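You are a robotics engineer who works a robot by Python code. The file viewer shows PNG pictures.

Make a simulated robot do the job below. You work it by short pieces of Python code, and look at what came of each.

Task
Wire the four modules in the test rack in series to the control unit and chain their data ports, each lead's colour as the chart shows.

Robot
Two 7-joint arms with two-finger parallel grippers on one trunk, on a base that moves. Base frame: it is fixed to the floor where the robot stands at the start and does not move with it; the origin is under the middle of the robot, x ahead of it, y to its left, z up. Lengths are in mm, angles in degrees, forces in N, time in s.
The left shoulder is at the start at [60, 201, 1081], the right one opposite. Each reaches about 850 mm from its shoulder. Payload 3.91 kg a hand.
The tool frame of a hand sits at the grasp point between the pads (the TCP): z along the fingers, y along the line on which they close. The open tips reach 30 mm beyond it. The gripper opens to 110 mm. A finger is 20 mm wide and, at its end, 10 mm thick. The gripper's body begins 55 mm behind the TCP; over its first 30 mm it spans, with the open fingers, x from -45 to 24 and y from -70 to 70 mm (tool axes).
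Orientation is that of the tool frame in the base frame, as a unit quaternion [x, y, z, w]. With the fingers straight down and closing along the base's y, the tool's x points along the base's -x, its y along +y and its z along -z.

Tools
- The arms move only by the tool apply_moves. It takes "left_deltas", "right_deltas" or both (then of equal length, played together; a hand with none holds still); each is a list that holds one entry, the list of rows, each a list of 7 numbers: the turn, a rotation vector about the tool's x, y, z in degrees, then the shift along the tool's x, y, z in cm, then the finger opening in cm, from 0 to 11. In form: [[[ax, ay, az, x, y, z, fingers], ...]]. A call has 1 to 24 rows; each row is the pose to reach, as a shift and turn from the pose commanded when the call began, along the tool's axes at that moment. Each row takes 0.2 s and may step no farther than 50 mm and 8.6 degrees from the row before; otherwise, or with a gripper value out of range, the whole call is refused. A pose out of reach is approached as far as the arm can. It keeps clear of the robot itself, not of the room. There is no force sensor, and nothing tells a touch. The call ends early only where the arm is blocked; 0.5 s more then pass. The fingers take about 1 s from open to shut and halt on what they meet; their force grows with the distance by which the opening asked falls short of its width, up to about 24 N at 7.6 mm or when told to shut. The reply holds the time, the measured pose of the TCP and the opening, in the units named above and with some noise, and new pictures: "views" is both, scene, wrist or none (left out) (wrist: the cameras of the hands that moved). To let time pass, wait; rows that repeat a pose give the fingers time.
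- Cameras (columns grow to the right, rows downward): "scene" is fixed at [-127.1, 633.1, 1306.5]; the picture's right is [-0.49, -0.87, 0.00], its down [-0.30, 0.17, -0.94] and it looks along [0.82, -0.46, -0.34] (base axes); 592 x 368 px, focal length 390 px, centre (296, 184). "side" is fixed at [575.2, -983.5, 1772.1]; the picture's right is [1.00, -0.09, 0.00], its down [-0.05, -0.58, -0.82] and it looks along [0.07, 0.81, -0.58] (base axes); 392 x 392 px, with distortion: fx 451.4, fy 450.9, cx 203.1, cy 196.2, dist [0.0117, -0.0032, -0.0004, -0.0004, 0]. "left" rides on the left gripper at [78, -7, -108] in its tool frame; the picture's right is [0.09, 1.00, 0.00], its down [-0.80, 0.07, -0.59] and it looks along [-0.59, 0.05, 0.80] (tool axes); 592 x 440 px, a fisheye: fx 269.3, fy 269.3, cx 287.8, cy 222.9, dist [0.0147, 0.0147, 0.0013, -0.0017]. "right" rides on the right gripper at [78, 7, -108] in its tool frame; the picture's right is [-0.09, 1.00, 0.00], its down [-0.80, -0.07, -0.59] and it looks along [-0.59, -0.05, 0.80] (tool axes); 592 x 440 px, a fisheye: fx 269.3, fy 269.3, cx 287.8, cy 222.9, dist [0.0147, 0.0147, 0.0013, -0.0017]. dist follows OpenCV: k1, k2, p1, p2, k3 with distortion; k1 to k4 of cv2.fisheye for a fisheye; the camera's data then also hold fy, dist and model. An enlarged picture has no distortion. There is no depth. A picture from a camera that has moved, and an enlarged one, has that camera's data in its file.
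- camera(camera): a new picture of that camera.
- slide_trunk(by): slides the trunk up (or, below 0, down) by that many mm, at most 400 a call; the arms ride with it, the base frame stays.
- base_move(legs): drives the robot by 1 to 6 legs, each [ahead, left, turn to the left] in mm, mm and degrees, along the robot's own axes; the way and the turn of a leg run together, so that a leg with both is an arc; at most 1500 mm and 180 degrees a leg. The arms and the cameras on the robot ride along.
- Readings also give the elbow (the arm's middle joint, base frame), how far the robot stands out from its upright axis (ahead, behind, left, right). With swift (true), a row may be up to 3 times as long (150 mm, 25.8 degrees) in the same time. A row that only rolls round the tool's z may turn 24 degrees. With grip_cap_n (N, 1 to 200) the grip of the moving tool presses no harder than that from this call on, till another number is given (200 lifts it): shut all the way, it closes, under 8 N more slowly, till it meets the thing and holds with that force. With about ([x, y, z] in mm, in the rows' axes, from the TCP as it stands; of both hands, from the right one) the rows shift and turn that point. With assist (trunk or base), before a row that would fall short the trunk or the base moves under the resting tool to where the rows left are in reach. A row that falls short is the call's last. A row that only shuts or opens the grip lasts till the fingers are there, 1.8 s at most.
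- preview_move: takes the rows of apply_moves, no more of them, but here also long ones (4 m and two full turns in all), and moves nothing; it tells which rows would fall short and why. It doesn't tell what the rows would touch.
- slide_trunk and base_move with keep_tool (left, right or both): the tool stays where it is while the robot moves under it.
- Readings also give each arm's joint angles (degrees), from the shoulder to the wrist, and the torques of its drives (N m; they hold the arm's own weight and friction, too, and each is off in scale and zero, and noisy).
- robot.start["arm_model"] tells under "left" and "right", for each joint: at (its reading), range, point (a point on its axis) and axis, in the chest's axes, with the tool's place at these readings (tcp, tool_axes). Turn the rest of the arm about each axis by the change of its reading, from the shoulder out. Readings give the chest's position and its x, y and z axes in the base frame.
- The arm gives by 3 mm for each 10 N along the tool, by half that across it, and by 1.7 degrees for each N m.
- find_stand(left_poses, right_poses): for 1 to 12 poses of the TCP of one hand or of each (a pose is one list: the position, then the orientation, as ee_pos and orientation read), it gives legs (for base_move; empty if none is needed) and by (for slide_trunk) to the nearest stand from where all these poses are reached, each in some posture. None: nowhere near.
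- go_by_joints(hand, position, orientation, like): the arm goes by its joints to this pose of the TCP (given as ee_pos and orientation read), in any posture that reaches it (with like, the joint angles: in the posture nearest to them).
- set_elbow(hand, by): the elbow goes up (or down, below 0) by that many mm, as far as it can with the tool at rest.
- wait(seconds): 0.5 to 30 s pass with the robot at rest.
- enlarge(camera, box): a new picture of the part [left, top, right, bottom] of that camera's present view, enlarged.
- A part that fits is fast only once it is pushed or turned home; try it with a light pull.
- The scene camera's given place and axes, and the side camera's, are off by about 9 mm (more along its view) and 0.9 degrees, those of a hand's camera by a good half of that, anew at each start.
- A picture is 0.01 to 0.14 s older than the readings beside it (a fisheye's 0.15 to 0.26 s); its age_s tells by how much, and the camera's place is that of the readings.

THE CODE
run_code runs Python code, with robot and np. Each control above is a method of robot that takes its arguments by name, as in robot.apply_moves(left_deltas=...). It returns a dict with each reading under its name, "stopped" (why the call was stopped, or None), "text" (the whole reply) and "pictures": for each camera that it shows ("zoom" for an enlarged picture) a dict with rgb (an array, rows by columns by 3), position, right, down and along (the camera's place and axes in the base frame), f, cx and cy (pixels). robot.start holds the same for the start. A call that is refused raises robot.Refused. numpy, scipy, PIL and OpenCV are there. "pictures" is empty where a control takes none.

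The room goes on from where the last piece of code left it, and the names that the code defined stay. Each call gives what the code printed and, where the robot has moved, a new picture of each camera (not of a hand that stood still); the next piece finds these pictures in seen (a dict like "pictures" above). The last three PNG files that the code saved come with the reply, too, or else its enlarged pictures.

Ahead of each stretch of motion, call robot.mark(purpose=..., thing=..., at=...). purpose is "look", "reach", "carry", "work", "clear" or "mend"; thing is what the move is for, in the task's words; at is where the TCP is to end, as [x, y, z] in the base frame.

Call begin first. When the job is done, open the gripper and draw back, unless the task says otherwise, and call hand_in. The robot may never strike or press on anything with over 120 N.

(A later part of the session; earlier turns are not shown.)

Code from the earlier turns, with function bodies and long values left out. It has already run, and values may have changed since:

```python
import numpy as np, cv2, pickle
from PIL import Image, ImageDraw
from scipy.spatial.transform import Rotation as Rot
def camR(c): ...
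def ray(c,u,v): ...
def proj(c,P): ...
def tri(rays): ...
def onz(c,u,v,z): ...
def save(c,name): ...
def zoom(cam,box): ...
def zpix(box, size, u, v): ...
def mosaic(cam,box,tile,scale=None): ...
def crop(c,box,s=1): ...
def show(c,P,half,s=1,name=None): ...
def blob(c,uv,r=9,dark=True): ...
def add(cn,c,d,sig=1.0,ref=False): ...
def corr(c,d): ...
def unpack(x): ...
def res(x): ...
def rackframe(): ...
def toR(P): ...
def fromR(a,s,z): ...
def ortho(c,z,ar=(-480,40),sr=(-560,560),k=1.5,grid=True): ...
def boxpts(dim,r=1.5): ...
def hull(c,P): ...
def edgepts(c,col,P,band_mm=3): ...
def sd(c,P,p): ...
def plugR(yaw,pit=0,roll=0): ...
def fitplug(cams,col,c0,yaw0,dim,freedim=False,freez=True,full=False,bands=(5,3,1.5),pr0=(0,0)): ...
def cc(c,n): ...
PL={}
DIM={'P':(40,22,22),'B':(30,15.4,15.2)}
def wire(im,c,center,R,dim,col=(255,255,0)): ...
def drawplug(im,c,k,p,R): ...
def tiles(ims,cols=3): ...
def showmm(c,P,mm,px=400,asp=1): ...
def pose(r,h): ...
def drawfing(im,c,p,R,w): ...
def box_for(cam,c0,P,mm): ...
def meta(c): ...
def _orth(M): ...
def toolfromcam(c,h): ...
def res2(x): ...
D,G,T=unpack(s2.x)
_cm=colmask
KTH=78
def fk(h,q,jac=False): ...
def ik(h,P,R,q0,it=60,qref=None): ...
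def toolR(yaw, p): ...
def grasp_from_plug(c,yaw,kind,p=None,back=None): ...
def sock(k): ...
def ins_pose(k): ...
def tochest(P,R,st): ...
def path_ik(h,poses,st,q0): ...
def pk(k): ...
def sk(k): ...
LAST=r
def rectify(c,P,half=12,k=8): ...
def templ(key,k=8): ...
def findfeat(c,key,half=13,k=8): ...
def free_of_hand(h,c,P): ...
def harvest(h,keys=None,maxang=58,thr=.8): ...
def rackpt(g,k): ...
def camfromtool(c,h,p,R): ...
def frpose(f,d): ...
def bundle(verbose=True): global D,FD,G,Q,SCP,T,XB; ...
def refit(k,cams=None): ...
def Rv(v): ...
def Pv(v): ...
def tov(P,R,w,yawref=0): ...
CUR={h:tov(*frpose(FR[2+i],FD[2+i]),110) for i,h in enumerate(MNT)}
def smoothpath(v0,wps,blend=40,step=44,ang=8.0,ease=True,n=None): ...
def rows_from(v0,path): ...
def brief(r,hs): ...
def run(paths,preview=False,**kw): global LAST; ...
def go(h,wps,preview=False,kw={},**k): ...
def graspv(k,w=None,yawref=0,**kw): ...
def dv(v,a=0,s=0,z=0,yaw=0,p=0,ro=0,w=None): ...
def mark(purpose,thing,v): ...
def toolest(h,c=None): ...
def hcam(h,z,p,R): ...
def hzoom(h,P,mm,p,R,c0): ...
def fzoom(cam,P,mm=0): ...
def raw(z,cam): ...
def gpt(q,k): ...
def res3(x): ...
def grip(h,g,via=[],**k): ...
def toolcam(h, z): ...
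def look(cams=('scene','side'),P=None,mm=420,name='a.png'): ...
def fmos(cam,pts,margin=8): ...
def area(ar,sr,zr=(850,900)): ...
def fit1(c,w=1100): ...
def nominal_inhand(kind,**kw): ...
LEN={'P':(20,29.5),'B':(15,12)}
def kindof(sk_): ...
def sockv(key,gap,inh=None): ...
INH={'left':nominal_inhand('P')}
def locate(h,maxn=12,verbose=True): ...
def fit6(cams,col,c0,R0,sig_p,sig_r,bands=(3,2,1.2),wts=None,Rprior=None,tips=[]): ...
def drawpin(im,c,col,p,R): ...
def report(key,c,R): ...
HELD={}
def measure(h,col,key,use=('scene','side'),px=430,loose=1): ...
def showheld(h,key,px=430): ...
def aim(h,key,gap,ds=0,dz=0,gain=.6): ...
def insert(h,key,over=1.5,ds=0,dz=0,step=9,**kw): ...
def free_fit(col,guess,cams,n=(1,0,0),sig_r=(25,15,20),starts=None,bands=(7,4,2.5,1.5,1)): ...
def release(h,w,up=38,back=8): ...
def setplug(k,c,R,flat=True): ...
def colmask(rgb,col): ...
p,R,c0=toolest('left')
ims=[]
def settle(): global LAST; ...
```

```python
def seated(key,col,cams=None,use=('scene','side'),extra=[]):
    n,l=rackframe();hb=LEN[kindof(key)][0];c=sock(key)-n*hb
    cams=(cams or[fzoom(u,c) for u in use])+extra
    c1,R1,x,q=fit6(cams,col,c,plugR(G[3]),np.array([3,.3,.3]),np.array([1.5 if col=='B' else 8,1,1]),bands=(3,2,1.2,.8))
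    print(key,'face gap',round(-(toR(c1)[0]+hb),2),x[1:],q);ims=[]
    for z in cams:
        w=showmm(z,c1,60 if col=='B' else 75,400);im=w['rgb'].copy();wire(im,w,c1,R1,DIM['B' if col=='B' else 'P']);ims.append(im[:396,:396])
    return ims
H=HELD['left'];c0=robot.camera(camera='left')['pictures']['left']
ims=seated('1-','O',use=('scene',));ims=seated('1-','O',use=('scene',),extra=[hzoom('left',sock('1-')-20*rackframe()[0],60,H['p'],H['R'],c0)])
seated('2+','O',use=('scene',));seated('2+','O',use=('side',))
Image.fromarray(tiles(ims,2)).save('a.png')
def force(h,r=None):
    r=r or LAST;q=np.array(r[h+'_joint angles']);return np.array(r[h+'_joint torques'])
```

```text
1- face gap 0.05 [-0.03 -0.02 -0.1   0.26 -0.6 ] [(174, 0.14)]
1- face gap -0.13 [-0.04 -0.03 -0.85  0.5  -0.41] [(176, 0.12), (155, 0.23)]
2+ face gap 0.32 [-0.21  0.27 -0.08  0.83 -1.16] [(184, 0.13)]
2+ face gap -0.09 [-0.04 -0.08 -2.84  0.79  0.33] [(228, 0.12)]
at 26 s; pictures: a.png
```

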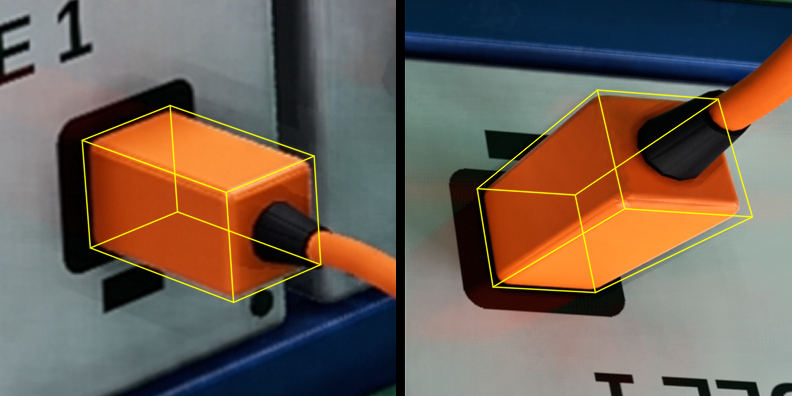

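```python
m1=fmos('scene',area((-330,-20),(20,480)));save(fit1(m1,1200),'a.png')
for k in('R1','R2'):x,e,n_=refit(k,[m1]);print(k,toR(x[:3]),x[3]-G[3],e,n_)
import shutil;print(shutil.which('gcc'),shutil.which('cc'))
```

```text
R1 [-264.19  358.63  861.7 ] -149.6442730693435 0.15538831698260852 [159]
R2 [-240.44  317.3   861.7 ] -147.5001950157319 0.2325963160029288 [196]
None None
at 26 s; pictures: a.png
```

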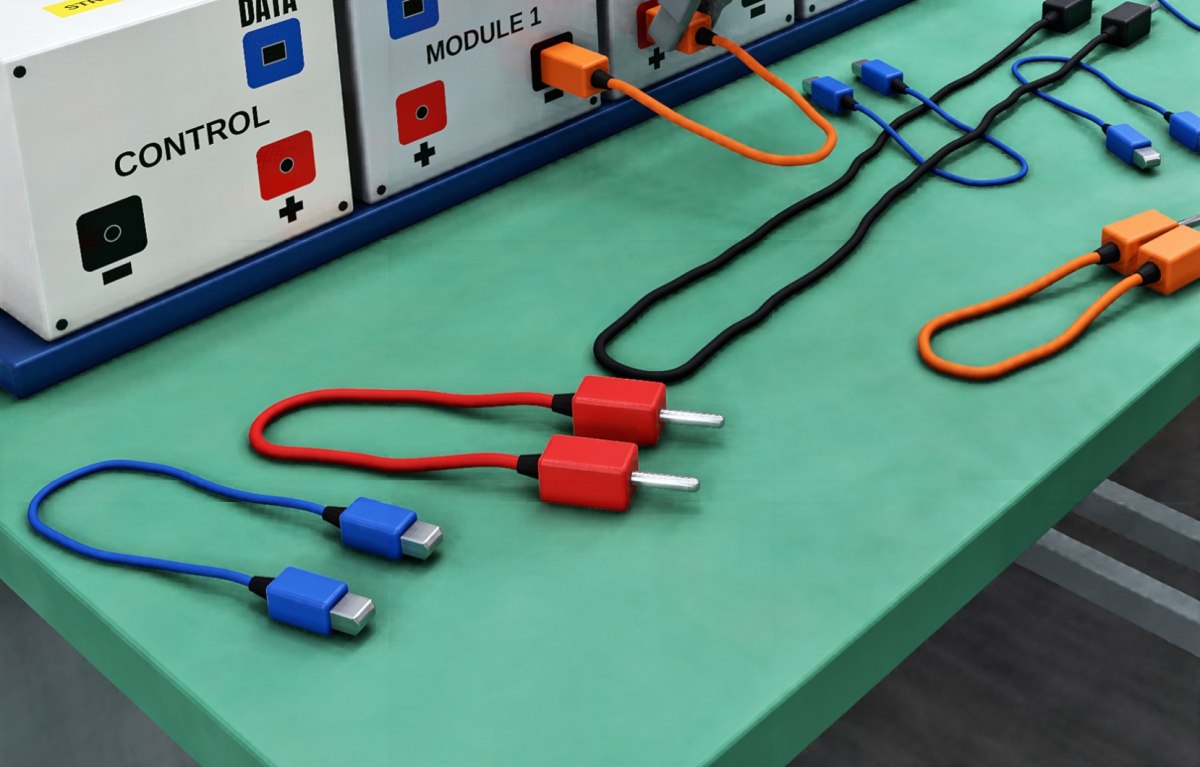

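```python
PL['R1'][:3]+=fromR(-.4,.4,0)-fromR(0,0,0)
g=graspv('R1',yawref=-150);print(g)
pre,o,u=release('left',38)
pa=np.vstack([pre,smoothpath(o,[u,[-130,130,1010,-30,28,0,38],dv(g,z=95,s=-15,yaw=8),dv(g,z=40)],blend=[25,80,50])])
run({'left':np.vstack([pa,[g]])},preview=True)
```

```text
[-252.69  366.    883.88 -149.64   28.      0.     38.  ]
25 rows: every row is in reach
at 26 s; pictures: scene, side
```

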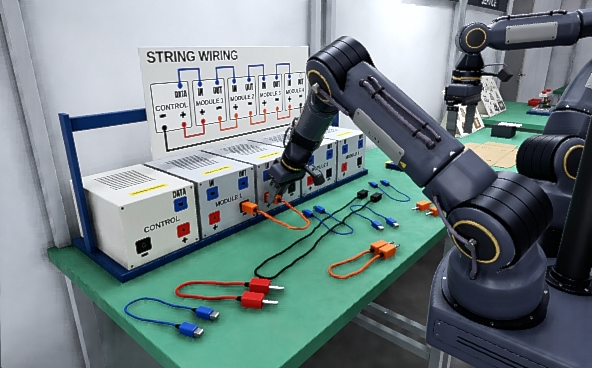

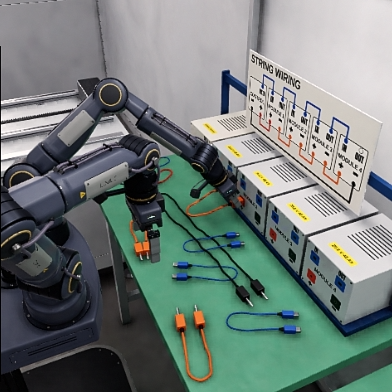

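```python
mark('reach','red lead',g)
r=run({'left':pa})
def sync(h):
    p,R,c0=toolest(h);w=CUR[h][6];v=tov(p,R,w,CUR[h][3]);print('sync',(v-CUR[h])[:6]);return p,R,c0
def hover_fit(h,k,full=False,cams=[]):
    p,R,c0=sync(h);CUR[h]=tov(p,R,CUR[h][6],CUR[h][3])
    z=hzoom(h,PL[k][:3],70,p,R,c0);x,e,n_=fitplug([z],k[0],PL[k][:3],PL[k][3],DIM['B' if k[0]=='B' else 'P'],freez=False,bands=(5,3,1.5))
    print(k,'shift',toR(x[:3])-toR(PL[k][:3]),round(x[3]-PL[k][3],2),e,n_)
    w=showmm(z,x[:3],80,400);im=w['rgb'].copy();drawpin(im,w,k[0],x[:3],plugR(x[3]));Image.fromarray(im).save('a.png');return x
x=hover_fit('left','R1')
```

```text
left read [-253.89  365.51  924.2  -149.49   28.06    0.1    37.9 ] diff [-1.21 -0.49  0.32  0.15  0.06  0.1 ] q [  58   56   63   80  -52   98 -137] elbow [-469.  490. 1174.]
["left joints allow a turn about the tool's z of: [40.0, -360.0]"]
sync [-1.31 -0.25  0.38  0.22  0.12  0.08]
R1 shift [ 1.92 -0.41  0.  ] -0.01 0.12233286772557332 [154]
at 32 s; pictures: scene, left, side, a.png
```

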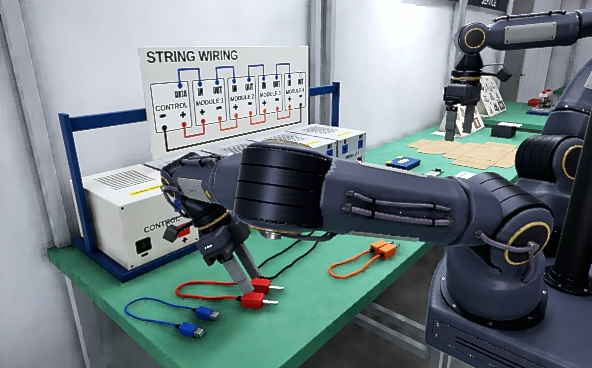

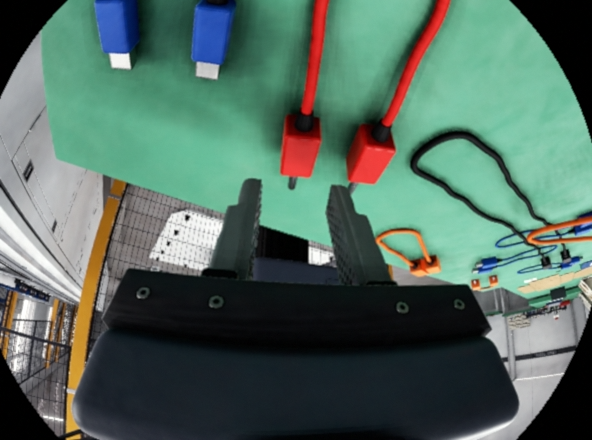

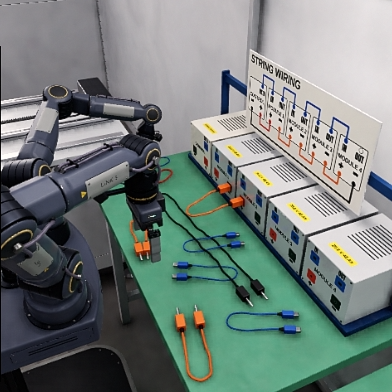

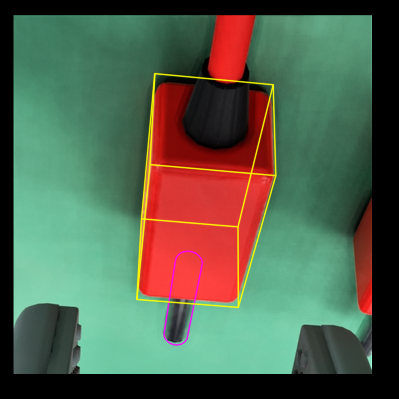

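```python
g=graspv('R1',yawref=-150)
r=run({'left':grip('left',g,step=25)},views='none')
assert 18<r['left_width']<24
mark('carry','red lead',sockv('1+',12))
r=go('left',[dv(g,z=90,w=0),dv(g,z=175,a=10,s=-25,yaw=15,w=0)],blend=40,step=36)
settle()
look(P=fromR(-230,350,970))
```

```text
left read [-254.1   366.12  883.1  -149.86   27.92    0.13   21.  ] diff [-1.41  0.12 -0.78 -0.21 -0.08  0.13] q [  58   60   61   80  -55   95 -137] elbow [-463.  489. 1150.]
["left joints allow a turn about the tool's z of: [40.0, -360.0]"]
left read [-244.43  339.96 1057.2  -134.71   27.89    0.02   21.  ] diff [-1.74 -1.04 -1.68 -0.06 -0.11  0.02] q [  55   44   68   75  -37  105 -121] elbow [-483.  465. 1240.]
["left joints allow a turn about the tool's z of: [60.0, -320.0]"]
at 36 s; pictures: scene, left, side, a.png
```

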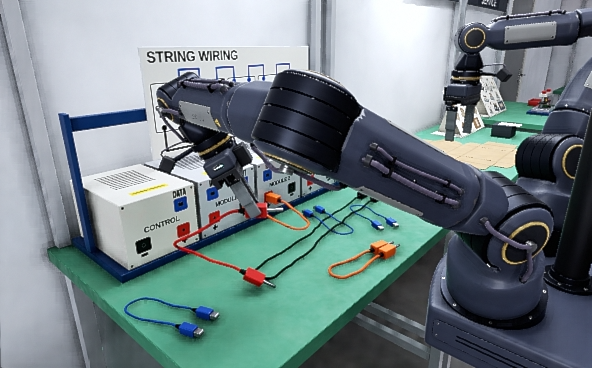

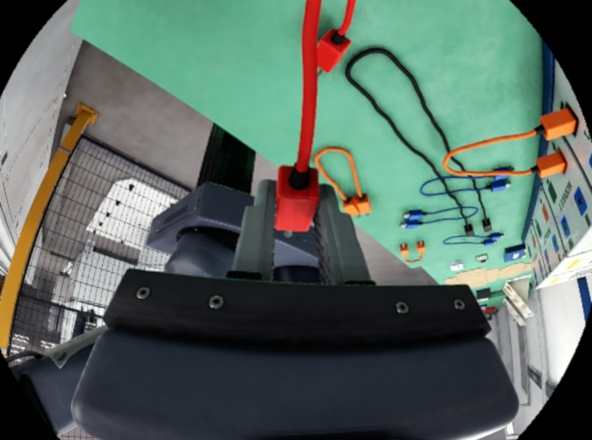

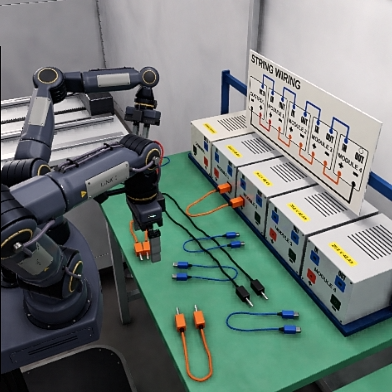

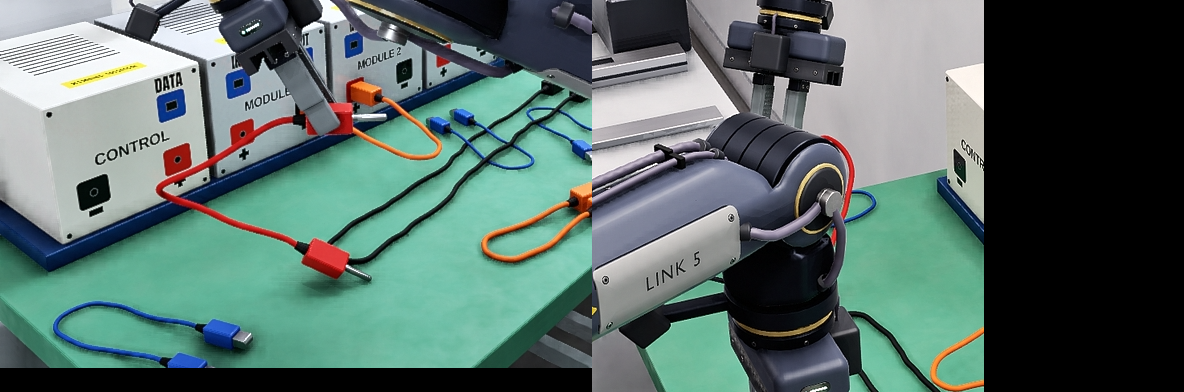

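```python
p,R,c0=sync('left');hc=hcam('left',c0,p,R);scn=cc(robot.camera(camera='scene')['pictures']['scene'],'scene')
P,e=tri([ray(hc,334,50),ray(scn,255,278)]);print(toR(P),e)
cams=[hzoom('left',P,100,p,R,c0),fzoom('scene',P)]
cR,RR=free_fit('R',[*toR(P),-140,30],cams,starts=[(0,0,0),(0,0,25),(0,0,-25),(-20,0,0)])
print('tip',toR(cR+RR[:,0]*49.5))
redhang=dict(p=p,R=R,c=cR,Rp=RR,scene=fmos('scene',area((-280,-120),(300,450),(870,1050))))
```

```text
sync [-0.76 -0.93 -0.88 -0.1  -0.13 -0.03]
[-222.18  314.25  870.06] [1.2312636020085077, 1.231263602008484]
plug at [-226.5   318.96  877.28] yaw,nose-down,roll [-141.04   27.07   33.6 ] [(161, 0.18), (174, 0.25)]
tip [-260.77  291.24  854.75]
at 36 s; pictures: a.png
```

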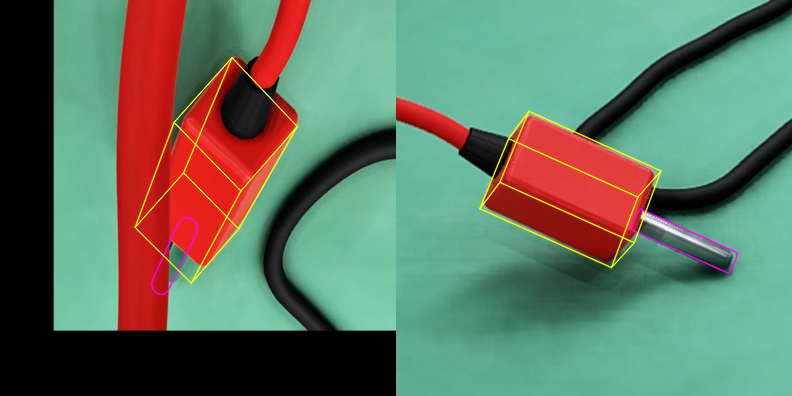

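```python
r=go('left',[dv(CUR['left'],z=55,yaw=14,s=-8),[-190,275,1135,-60,28,0,0],[-140,255,1125,0,28,0,0]],blend=60)
settle()
look(P=fromR(-150,270,990))
```

```text
left read [-141.91  253.29 1124.1    -0.11   28.25    0.36   21.  ] diff [-1.91 -1.71 -0.9  -0.11  0.25  0.36] q [ 27  18  39  93 -43  52  24] elbow [-529.  353. 1366.]
["left joints allow a turn about the tool's z of: [210.0, -150.0]"]
at 42 s; pictures: scene, left, side, a.png
```

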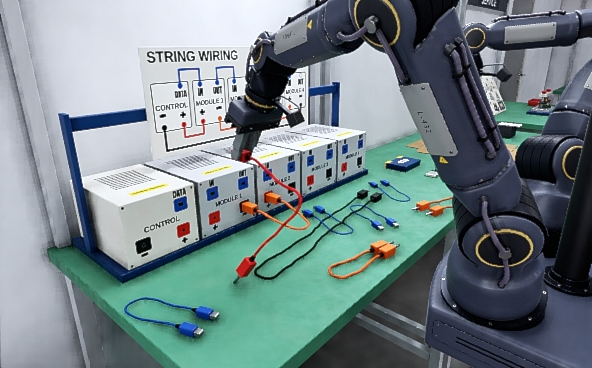

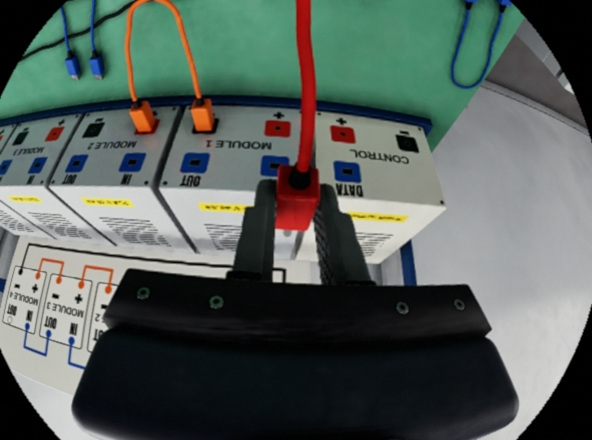

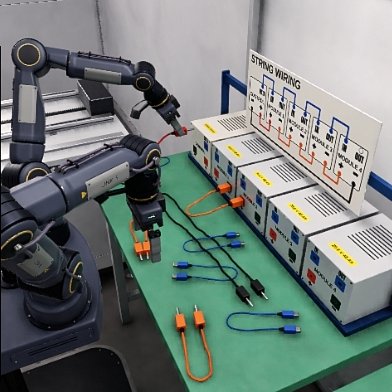

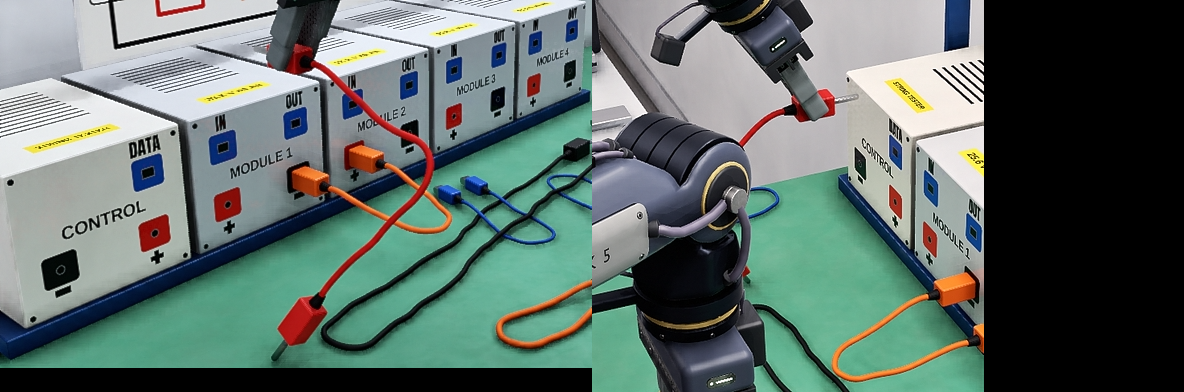

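```python
scn=cc(robot.camera(camera='scene')['pictures']['scene'],'scene')
P=onz(scn,245,267,895);print(toR(P),toR(onz(scn,235,283,853)))
sdz=fzoom('side',P)
cams=[fzoom('scene',P)]
cR2,RR2=free_fit('R',[*toR(P),60,55],cams,starts=[(y,0,ro) for y in(-40,0,40) for ro in(0,30,60)])
print('tip',toR(cR2+RR2[:,0]*49.5))
im=sdz['rgb'].copy();drawpin(im,sdz,'R',cR2,RR2);Image.fromarray(im).save('b.png')
p,R,c0=sync('left');redhang2=dict(p=p,R=R,c=cR2,Rp=RR2,scene=fmos('scene',area((-280,-120),(230,380),(870,1120))))
```

```text
[-205.97  324.15  895.  ] [-183.96  335.09  853.  ]
plug at [-187.58  305.69  879.5 ] yaw,nose-down,roll [36.75 55.16 35.38] [(151, 0.05)]
tip [-164.93  322.61  838.87]
sync [-1.63 -1.08 -0.84 -0.17  0.13  0.3 ]
at 42 s; pictures: a.png, b.png
```

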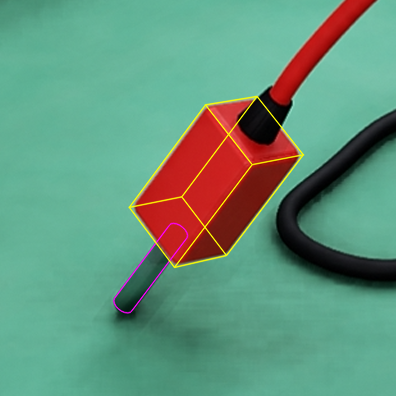

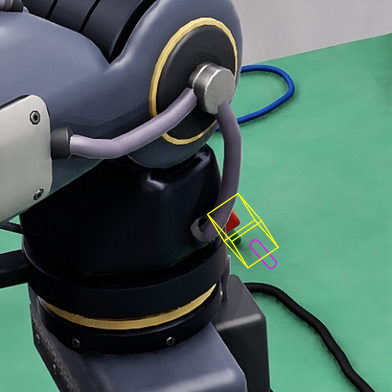

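```python
CUR['left']=tov(p,R,0);INH['left']=nominal_inhand('P');v=sockv('1+',12)
r=go('left',[dv(v,a=-40,z=35,s=5),v],blend=45,step=30);settle()
look(P=fromR(-110,280,900),name='b.png')
e=measure('left','R','1+')
```

```text
left read [-75.43 238.91 939.1   -0.29  27.98   0.1   21.  ] diff [-0.14 -1.03  1.11 -0.29 -0.02  0.1 ] q [ 20  42  25  92 -67  34  43] elbow [-407.  359. 1286.]
["left joints allow a turn about the tool's z of: [220.0, -230.0]"]
locate ['1+', '0+', '0BR', '2BL', '0-', '0BL'] shift [ 1.04  0.05  1.37 -0.17 -0.07  0.16] rms 0.62
fit [-1.63 -0.16 -0.06 -0.54  1.85 -0.29] [(154, 0.19), (170, 0.19), (255, 0.4)]
1+: tip a,s,z [-12.64  -0.48  -0.36]  yaw -0.46 nose-down 1.92 roll -0.38
at 45 s; pictures: scene, left, side, b.png, a.png
```

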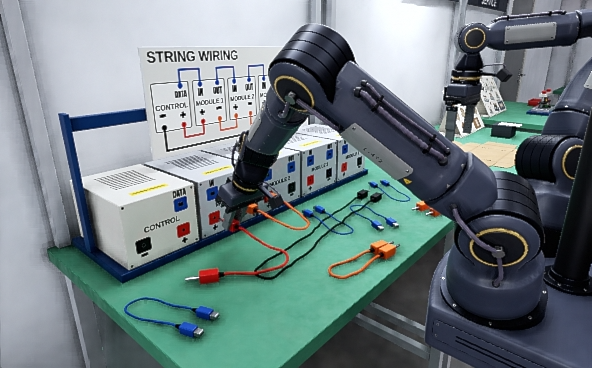

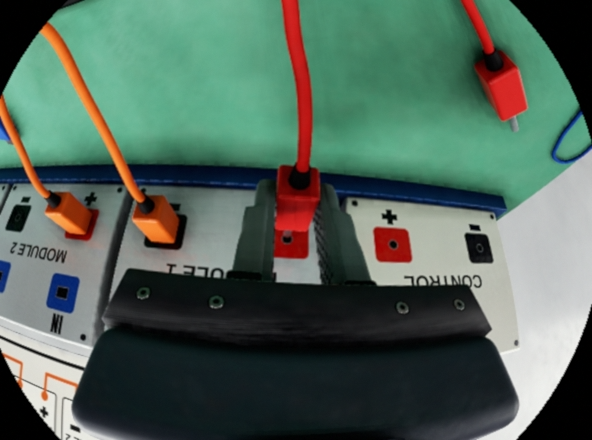

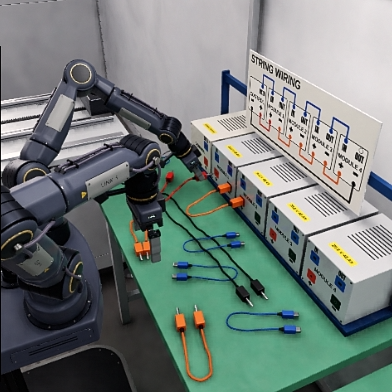

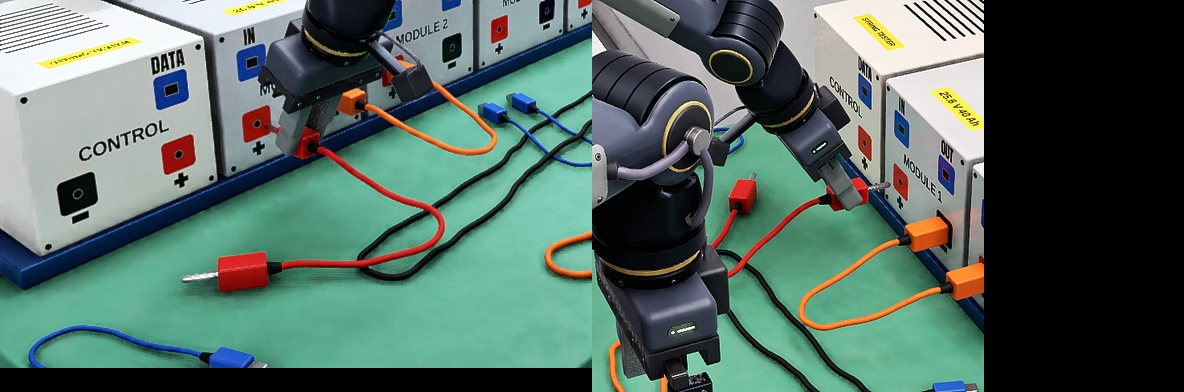

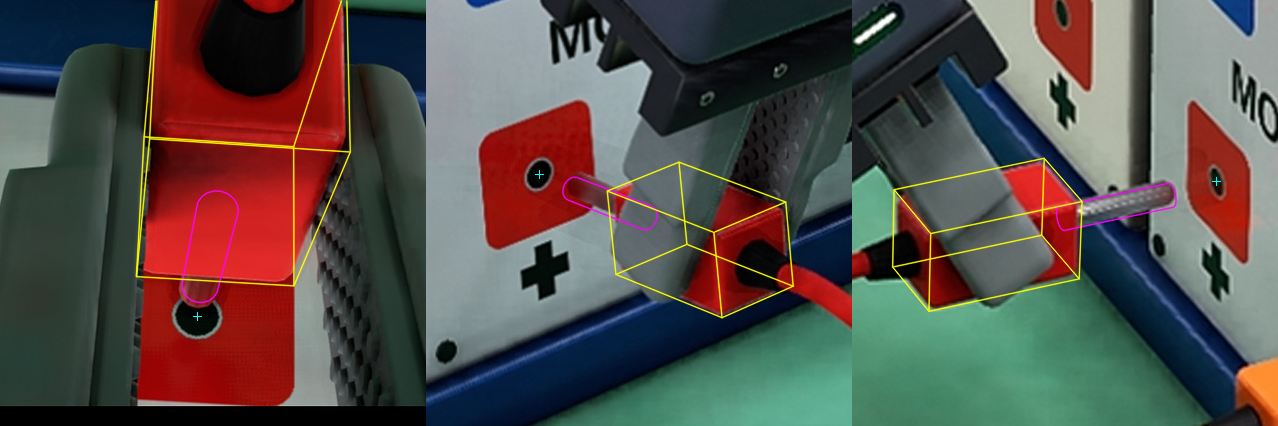

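```python
def tipview(h,key,mm=30,px=420):
    H=HELD[h];c,Rp=H['c'],H['Rp'];L=sum(LEN[kindof(key)]);ims=[];H['tv']=[]
    for i,z in enumerate(H['cams']):
        w=showmm(z,c+Rp[:,0]*(L-4),mm*(.75 if i==0 else 1),px);im=w['rgb'].astype(np.float32);im=(255*np.clip(im/np.percentile(im,99.5),0,1)**.75).astype(np.uint8)
        ov=im.copy();drawpin(ov,w,H['col'],c,Rp);im=cv2.addWeighted(im,.6,ov,.4,0)
        cv2.drawMarker(im,tuple(proj(w,sock(key))[0].round().astype(int)),(0,255,255),0,9);ims.append(im[:px-4,:px-4]);H['tv'].append(w)
    Image.fromarray(tiles(ims)).save('c.png')
tipview('left','1+')
```

```text
at 45 s; pictures: c.png
```

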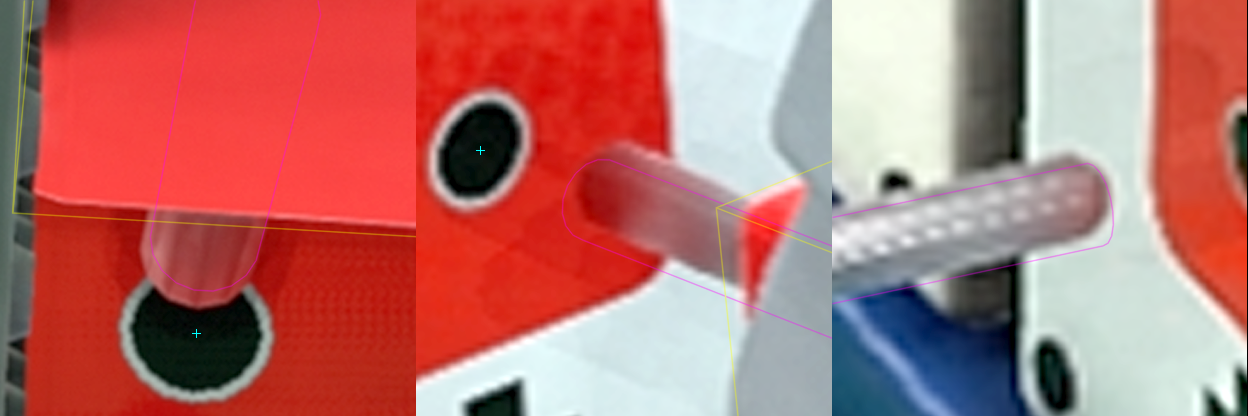

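```python
def nudge(h,key,ds=0,dz=0):
    H=HELD[h];n,l=rackframe();L=sum(LEN[kindof(key)]);d=l*ds+np.array([0,0,dz])
    H['Rp']=Rot.from_rotvec(np.cross(H['Rp'][:,0],d)/L).as_matrix()@H['Rp'];INH[h]=(H['R'].T@(H['c']-H['p']),H['R'].T@H['Rp']);report(key,H['c'],H['Rp'])
nudge('left','1+',0.1,.85)
r=insert('left','1+',over=7.5);print(LAST['left_joint torques']);settle()
def after(h,key,col,use=('scene','side')):
    p,R,c0,ob=locate(h);ci,Ri=INH[h];c=p+R@ci;Rp=R@Ri;report(key,c,Rp)
    HELD[h].update(p=p,R=R,c=c,Rp=Rp,c0=c0);ims=[]
    for u in use:ims+=seated(key,col,use=(u,))
    Image.fromarray(tiles(ims,len(ims))).save('b.png')
after('left','1+','R')
H=HELD['left'];scn=cc(robot.camera(camera='scene')['pictures']['scene'],'scene');print(toR(onz(scn,209,275,862)))
```

```text
1+: tip a,s,z [-12.62  -0.38   0.49]  yaw -0.35 nose-down 0.93 roll -0.38
left read [-33.08 241.33 936.8    0.43  27.77   0.2   21.  ] diff [-8.23  1.19 -1.47  0.39 -0.72  0.03] q [ 20  49  28  80 -65  39  37] elbow [-383.  356. 1260.]
["left joints allow a turn about the tool's z of: [210.0, -220.0]"]
[-7.17, -16.66, 6.43, -8.85, -1.15, -2.61, -0.09]
locate ['1BL', '0+', '0BR', '2BL', '0-', '0BL'] shift [-6.83 -0.16 -0.32  0.35 -0.55  0.03] rms 0.51
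1+: tip a,s,z [29.96  0.23 -0.91]  yaw 0.21 nose-down 0.92 roll -0.34
1+ face gap -0.97 [-0.13  0.16  0.57 -0.18  0.49] [(155, 0.14)]
1+ face gap -1.34 [ 0.05  0.07 -3.66  0.24 -0.12] [(156, 0.16)]
[-129.85  360.11  862.  ]
at 47 s; pictures: scene, left, side, b.png
```

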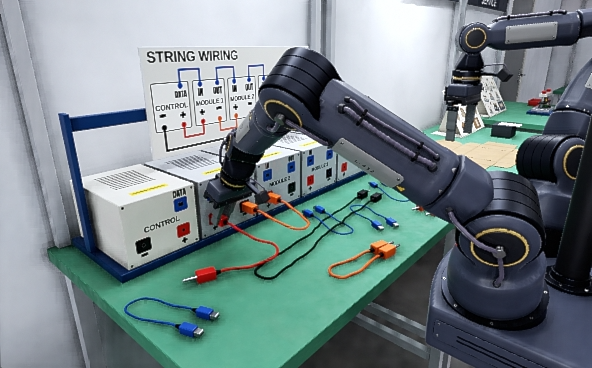

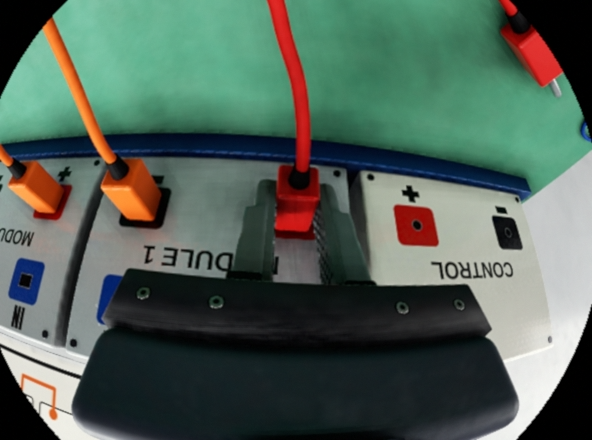

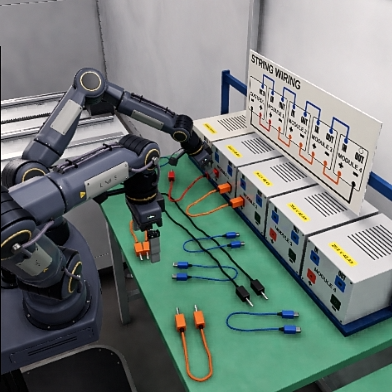

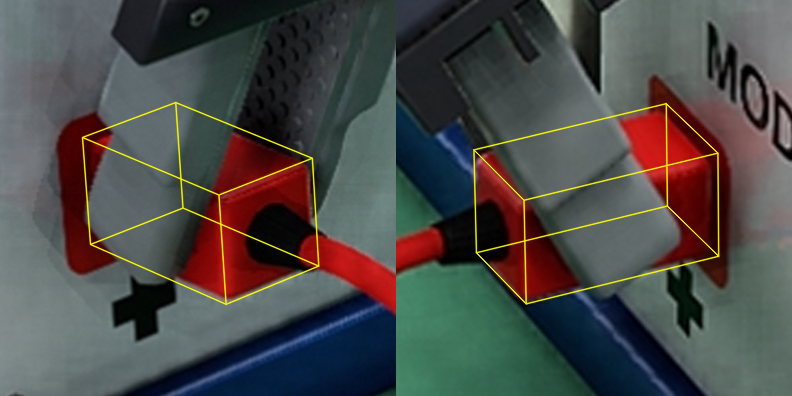

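```python
P=onz(scn,205,275,862)
cams=[hzoom('left',P,90,H['p'],H['R'],H['c0']),fzoom('scene',P),fzoom('side',P)]
c2,R2=free_fit('R',[*toR(P),50],cams,starts=[(0,0,0),(15,0,0)])
```

```text
plug at [-125.47  364.38  861.97] yaw,nose-down,roll [67.48  0.75 -0.48] [(177, 0.17), (177, 0.31), (159, 0.29)]
at 47 s; pictures: a.png
```

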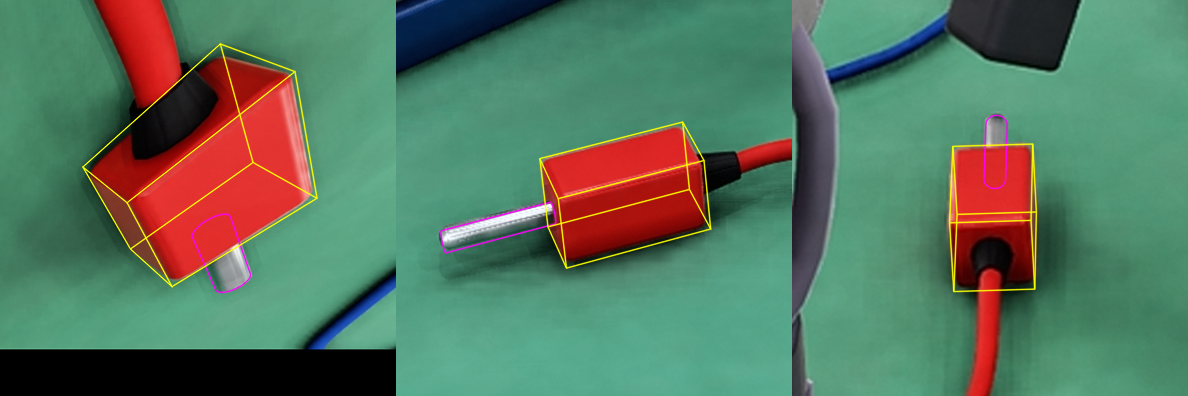

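```python
setplug('R2',c2,R2);g=graspv('R2');print(g)
pre,o,u=release('left',38)
pa=np.vstack([pre,smoothpath(o,[u,dv(g,z=80,s=-25,yaw=-14),dv(g,z=28),g],blend=[22,40,20],step=36),[dv(g,w=0)]])
mark('reach','red lead',g)
r=run({'left':pa},views='none');assert 18<r['left_width']<24 and not r['stopped']
INH['left']=nominal_inhand('P');v=sockv('0+',12)
mark('carry','red lead',v)
r=go('left',[dv(g,z=30,yaw=-8,w=0),dv(v,a=-22,yaw=6),v],blend=25,step=32);settle()
e=measure('left','R','0+');tipview('left','0+')
```

```text
[-130.75  351.64  883.88   67.48   28.      0.     38.  ]
left read [-131.66  350.93  883.9    67.9    27.84   -0.12   21.  ] diff [-0.91 -0.7   0.02  0.41 -0.16 -0.12] q [ 12  46   6  91 -72  50 111] elbow [-381.  330. 1282.]
["left joints allow a turn about the tool's z of: [280.0, -150.0]"]
left read [-75.42 332.07 938.3    0.3   27.92  -0.4   21.  ] diff [-0.13  2.13  0.31  0.3  -0.08 -0.4 ] q [ 34  42  31  88 -60  34  25] elbow [-435.  405. 1277.]
["left joints allow a turn about the tool's z of: [200.0, -230.0]"]
locate ['0BR', '1BL', '0-', '0BL', '1BR'] shift [ 0.71  1.13 -0.83  0.25 -0.11 -0.37] rms 0.54
fit [ 1.52 -0.47  1.7  -0.79  1.84 -0.54] [(154, 0.17), (157, 0.24), (232, 0.22)]
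0+: tip a,s,z [-9.84  0.32 -0.84]  yaw -0.32 nose-down 1.94 roll -1.17
at 55 s; pictures: scene, left, side, a.png, c.png
```

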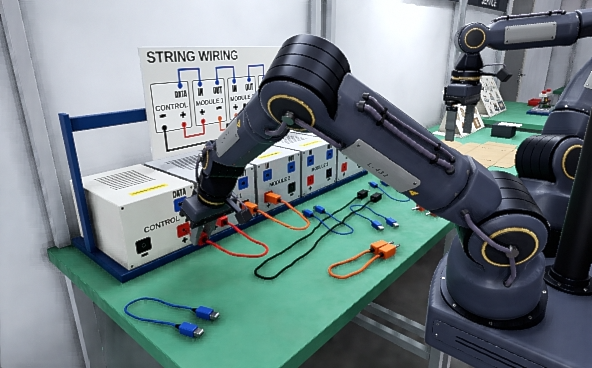

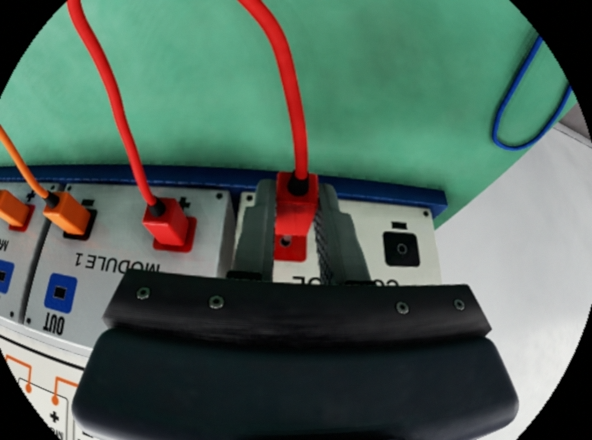

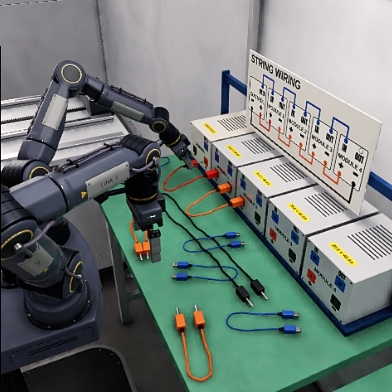

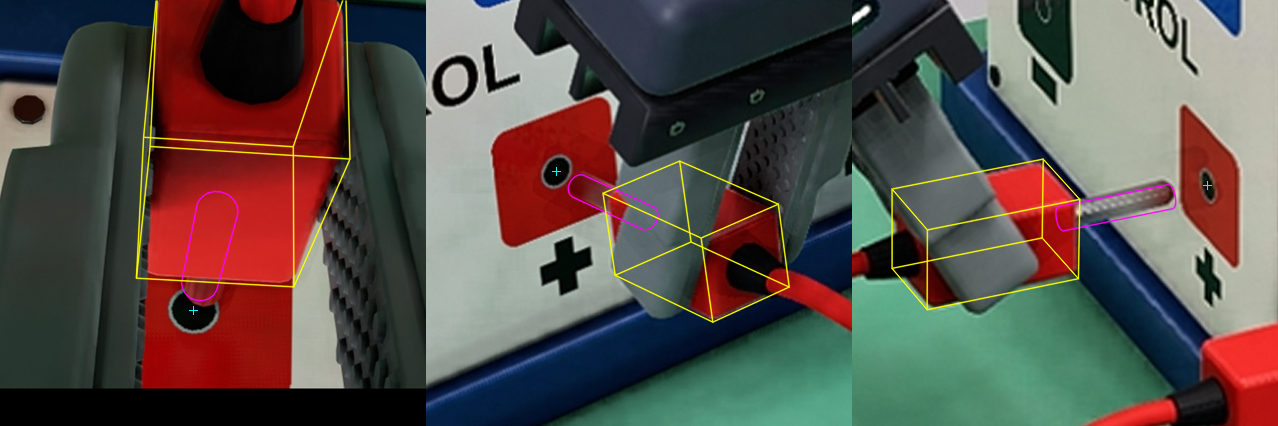

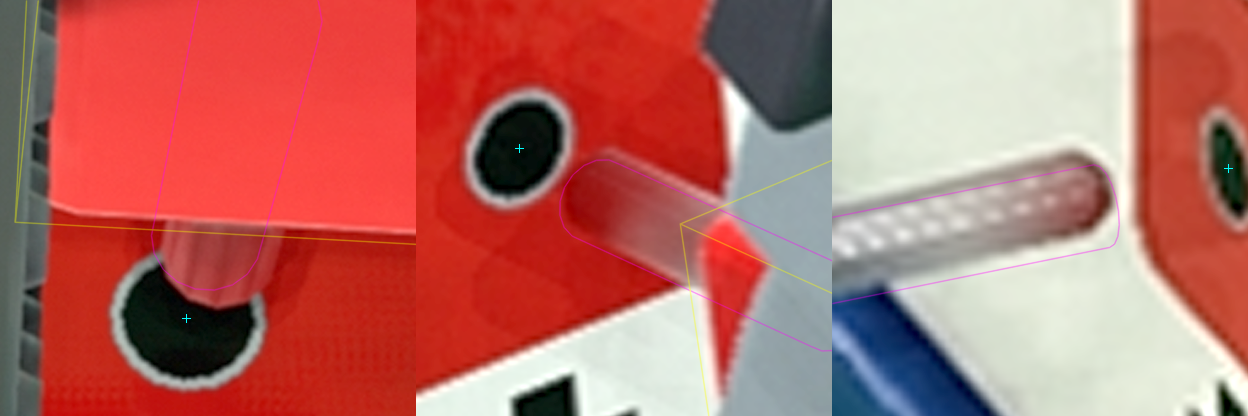

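```python
nudge('left','0+',.6,.8)
r=insert('left','0+',over=7.5);print(LAST['left_joint torques']);settle()
after('left','0+','R')
ims=seated('1+','R',use=('side',))+seated('1-','O',use=('side',))+seated('2+','O',use=('side',))+seated('2+','O',use=('scene',))
Image.fromarray(tiles(ims,4)).save('a.png')
```

```text
0+: tip a,s,z [-9.82  0.92 -0.04]  yaw 0.37 nose-down 1.02 roll -1.15
left read [-35.4  330.98 936.8   -0.09  27.84  -0.04  21.  ] diff [-7.41  0.57  0.3  -0.11 -0.66  0.33] q [ 31  48  31  77 -58  38  21] elbow [-404.  400. 1249.]
["left joints allow a turn about the tool's z of: [200.0, -230.0]"]
[-8.87, -17.27, 7.35, -8.71, -0.79, -3.14, -0.07]
locate ['0BR', '1BL', '0-', '0BL', '1BR'] shift [-7.14 -0.26 -0.03  0.05 -0.59  0.4 ] rms 0.58
0+: tip a,s,z [29.64 -0.05 -0.7 ]  yaw 0.20 nose-down 1.00 roll -0.75
0+ face gap -1.1 [-0.01  0.03  1.27  0.32  1.52] [(152, 0.14)]
0+ face gap -0.82 [ 0.03  0.04 -4.99 -0.07 -0.62] [(141, 0.13)]
1+ face gap -0.77 [-0.   -0.01 -3.84 -0.31 -0.09] [(280, 0.1)]
1- face gap 0.17 [ 0.   -0.02 -3.39 -0.32 -0.28] [(188, 0.13)]
2+ face gap 0.12 [-0.02 -0.06 -2.59  0.18  0.14] [(193, 0.14)]
2+ face gap 0.44 [-0.02 -0.05  2.66 -0.08 -0.76] [(224, 0.17)]
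at 58 s; pictures: scene, left, side, b.png, a.png
```

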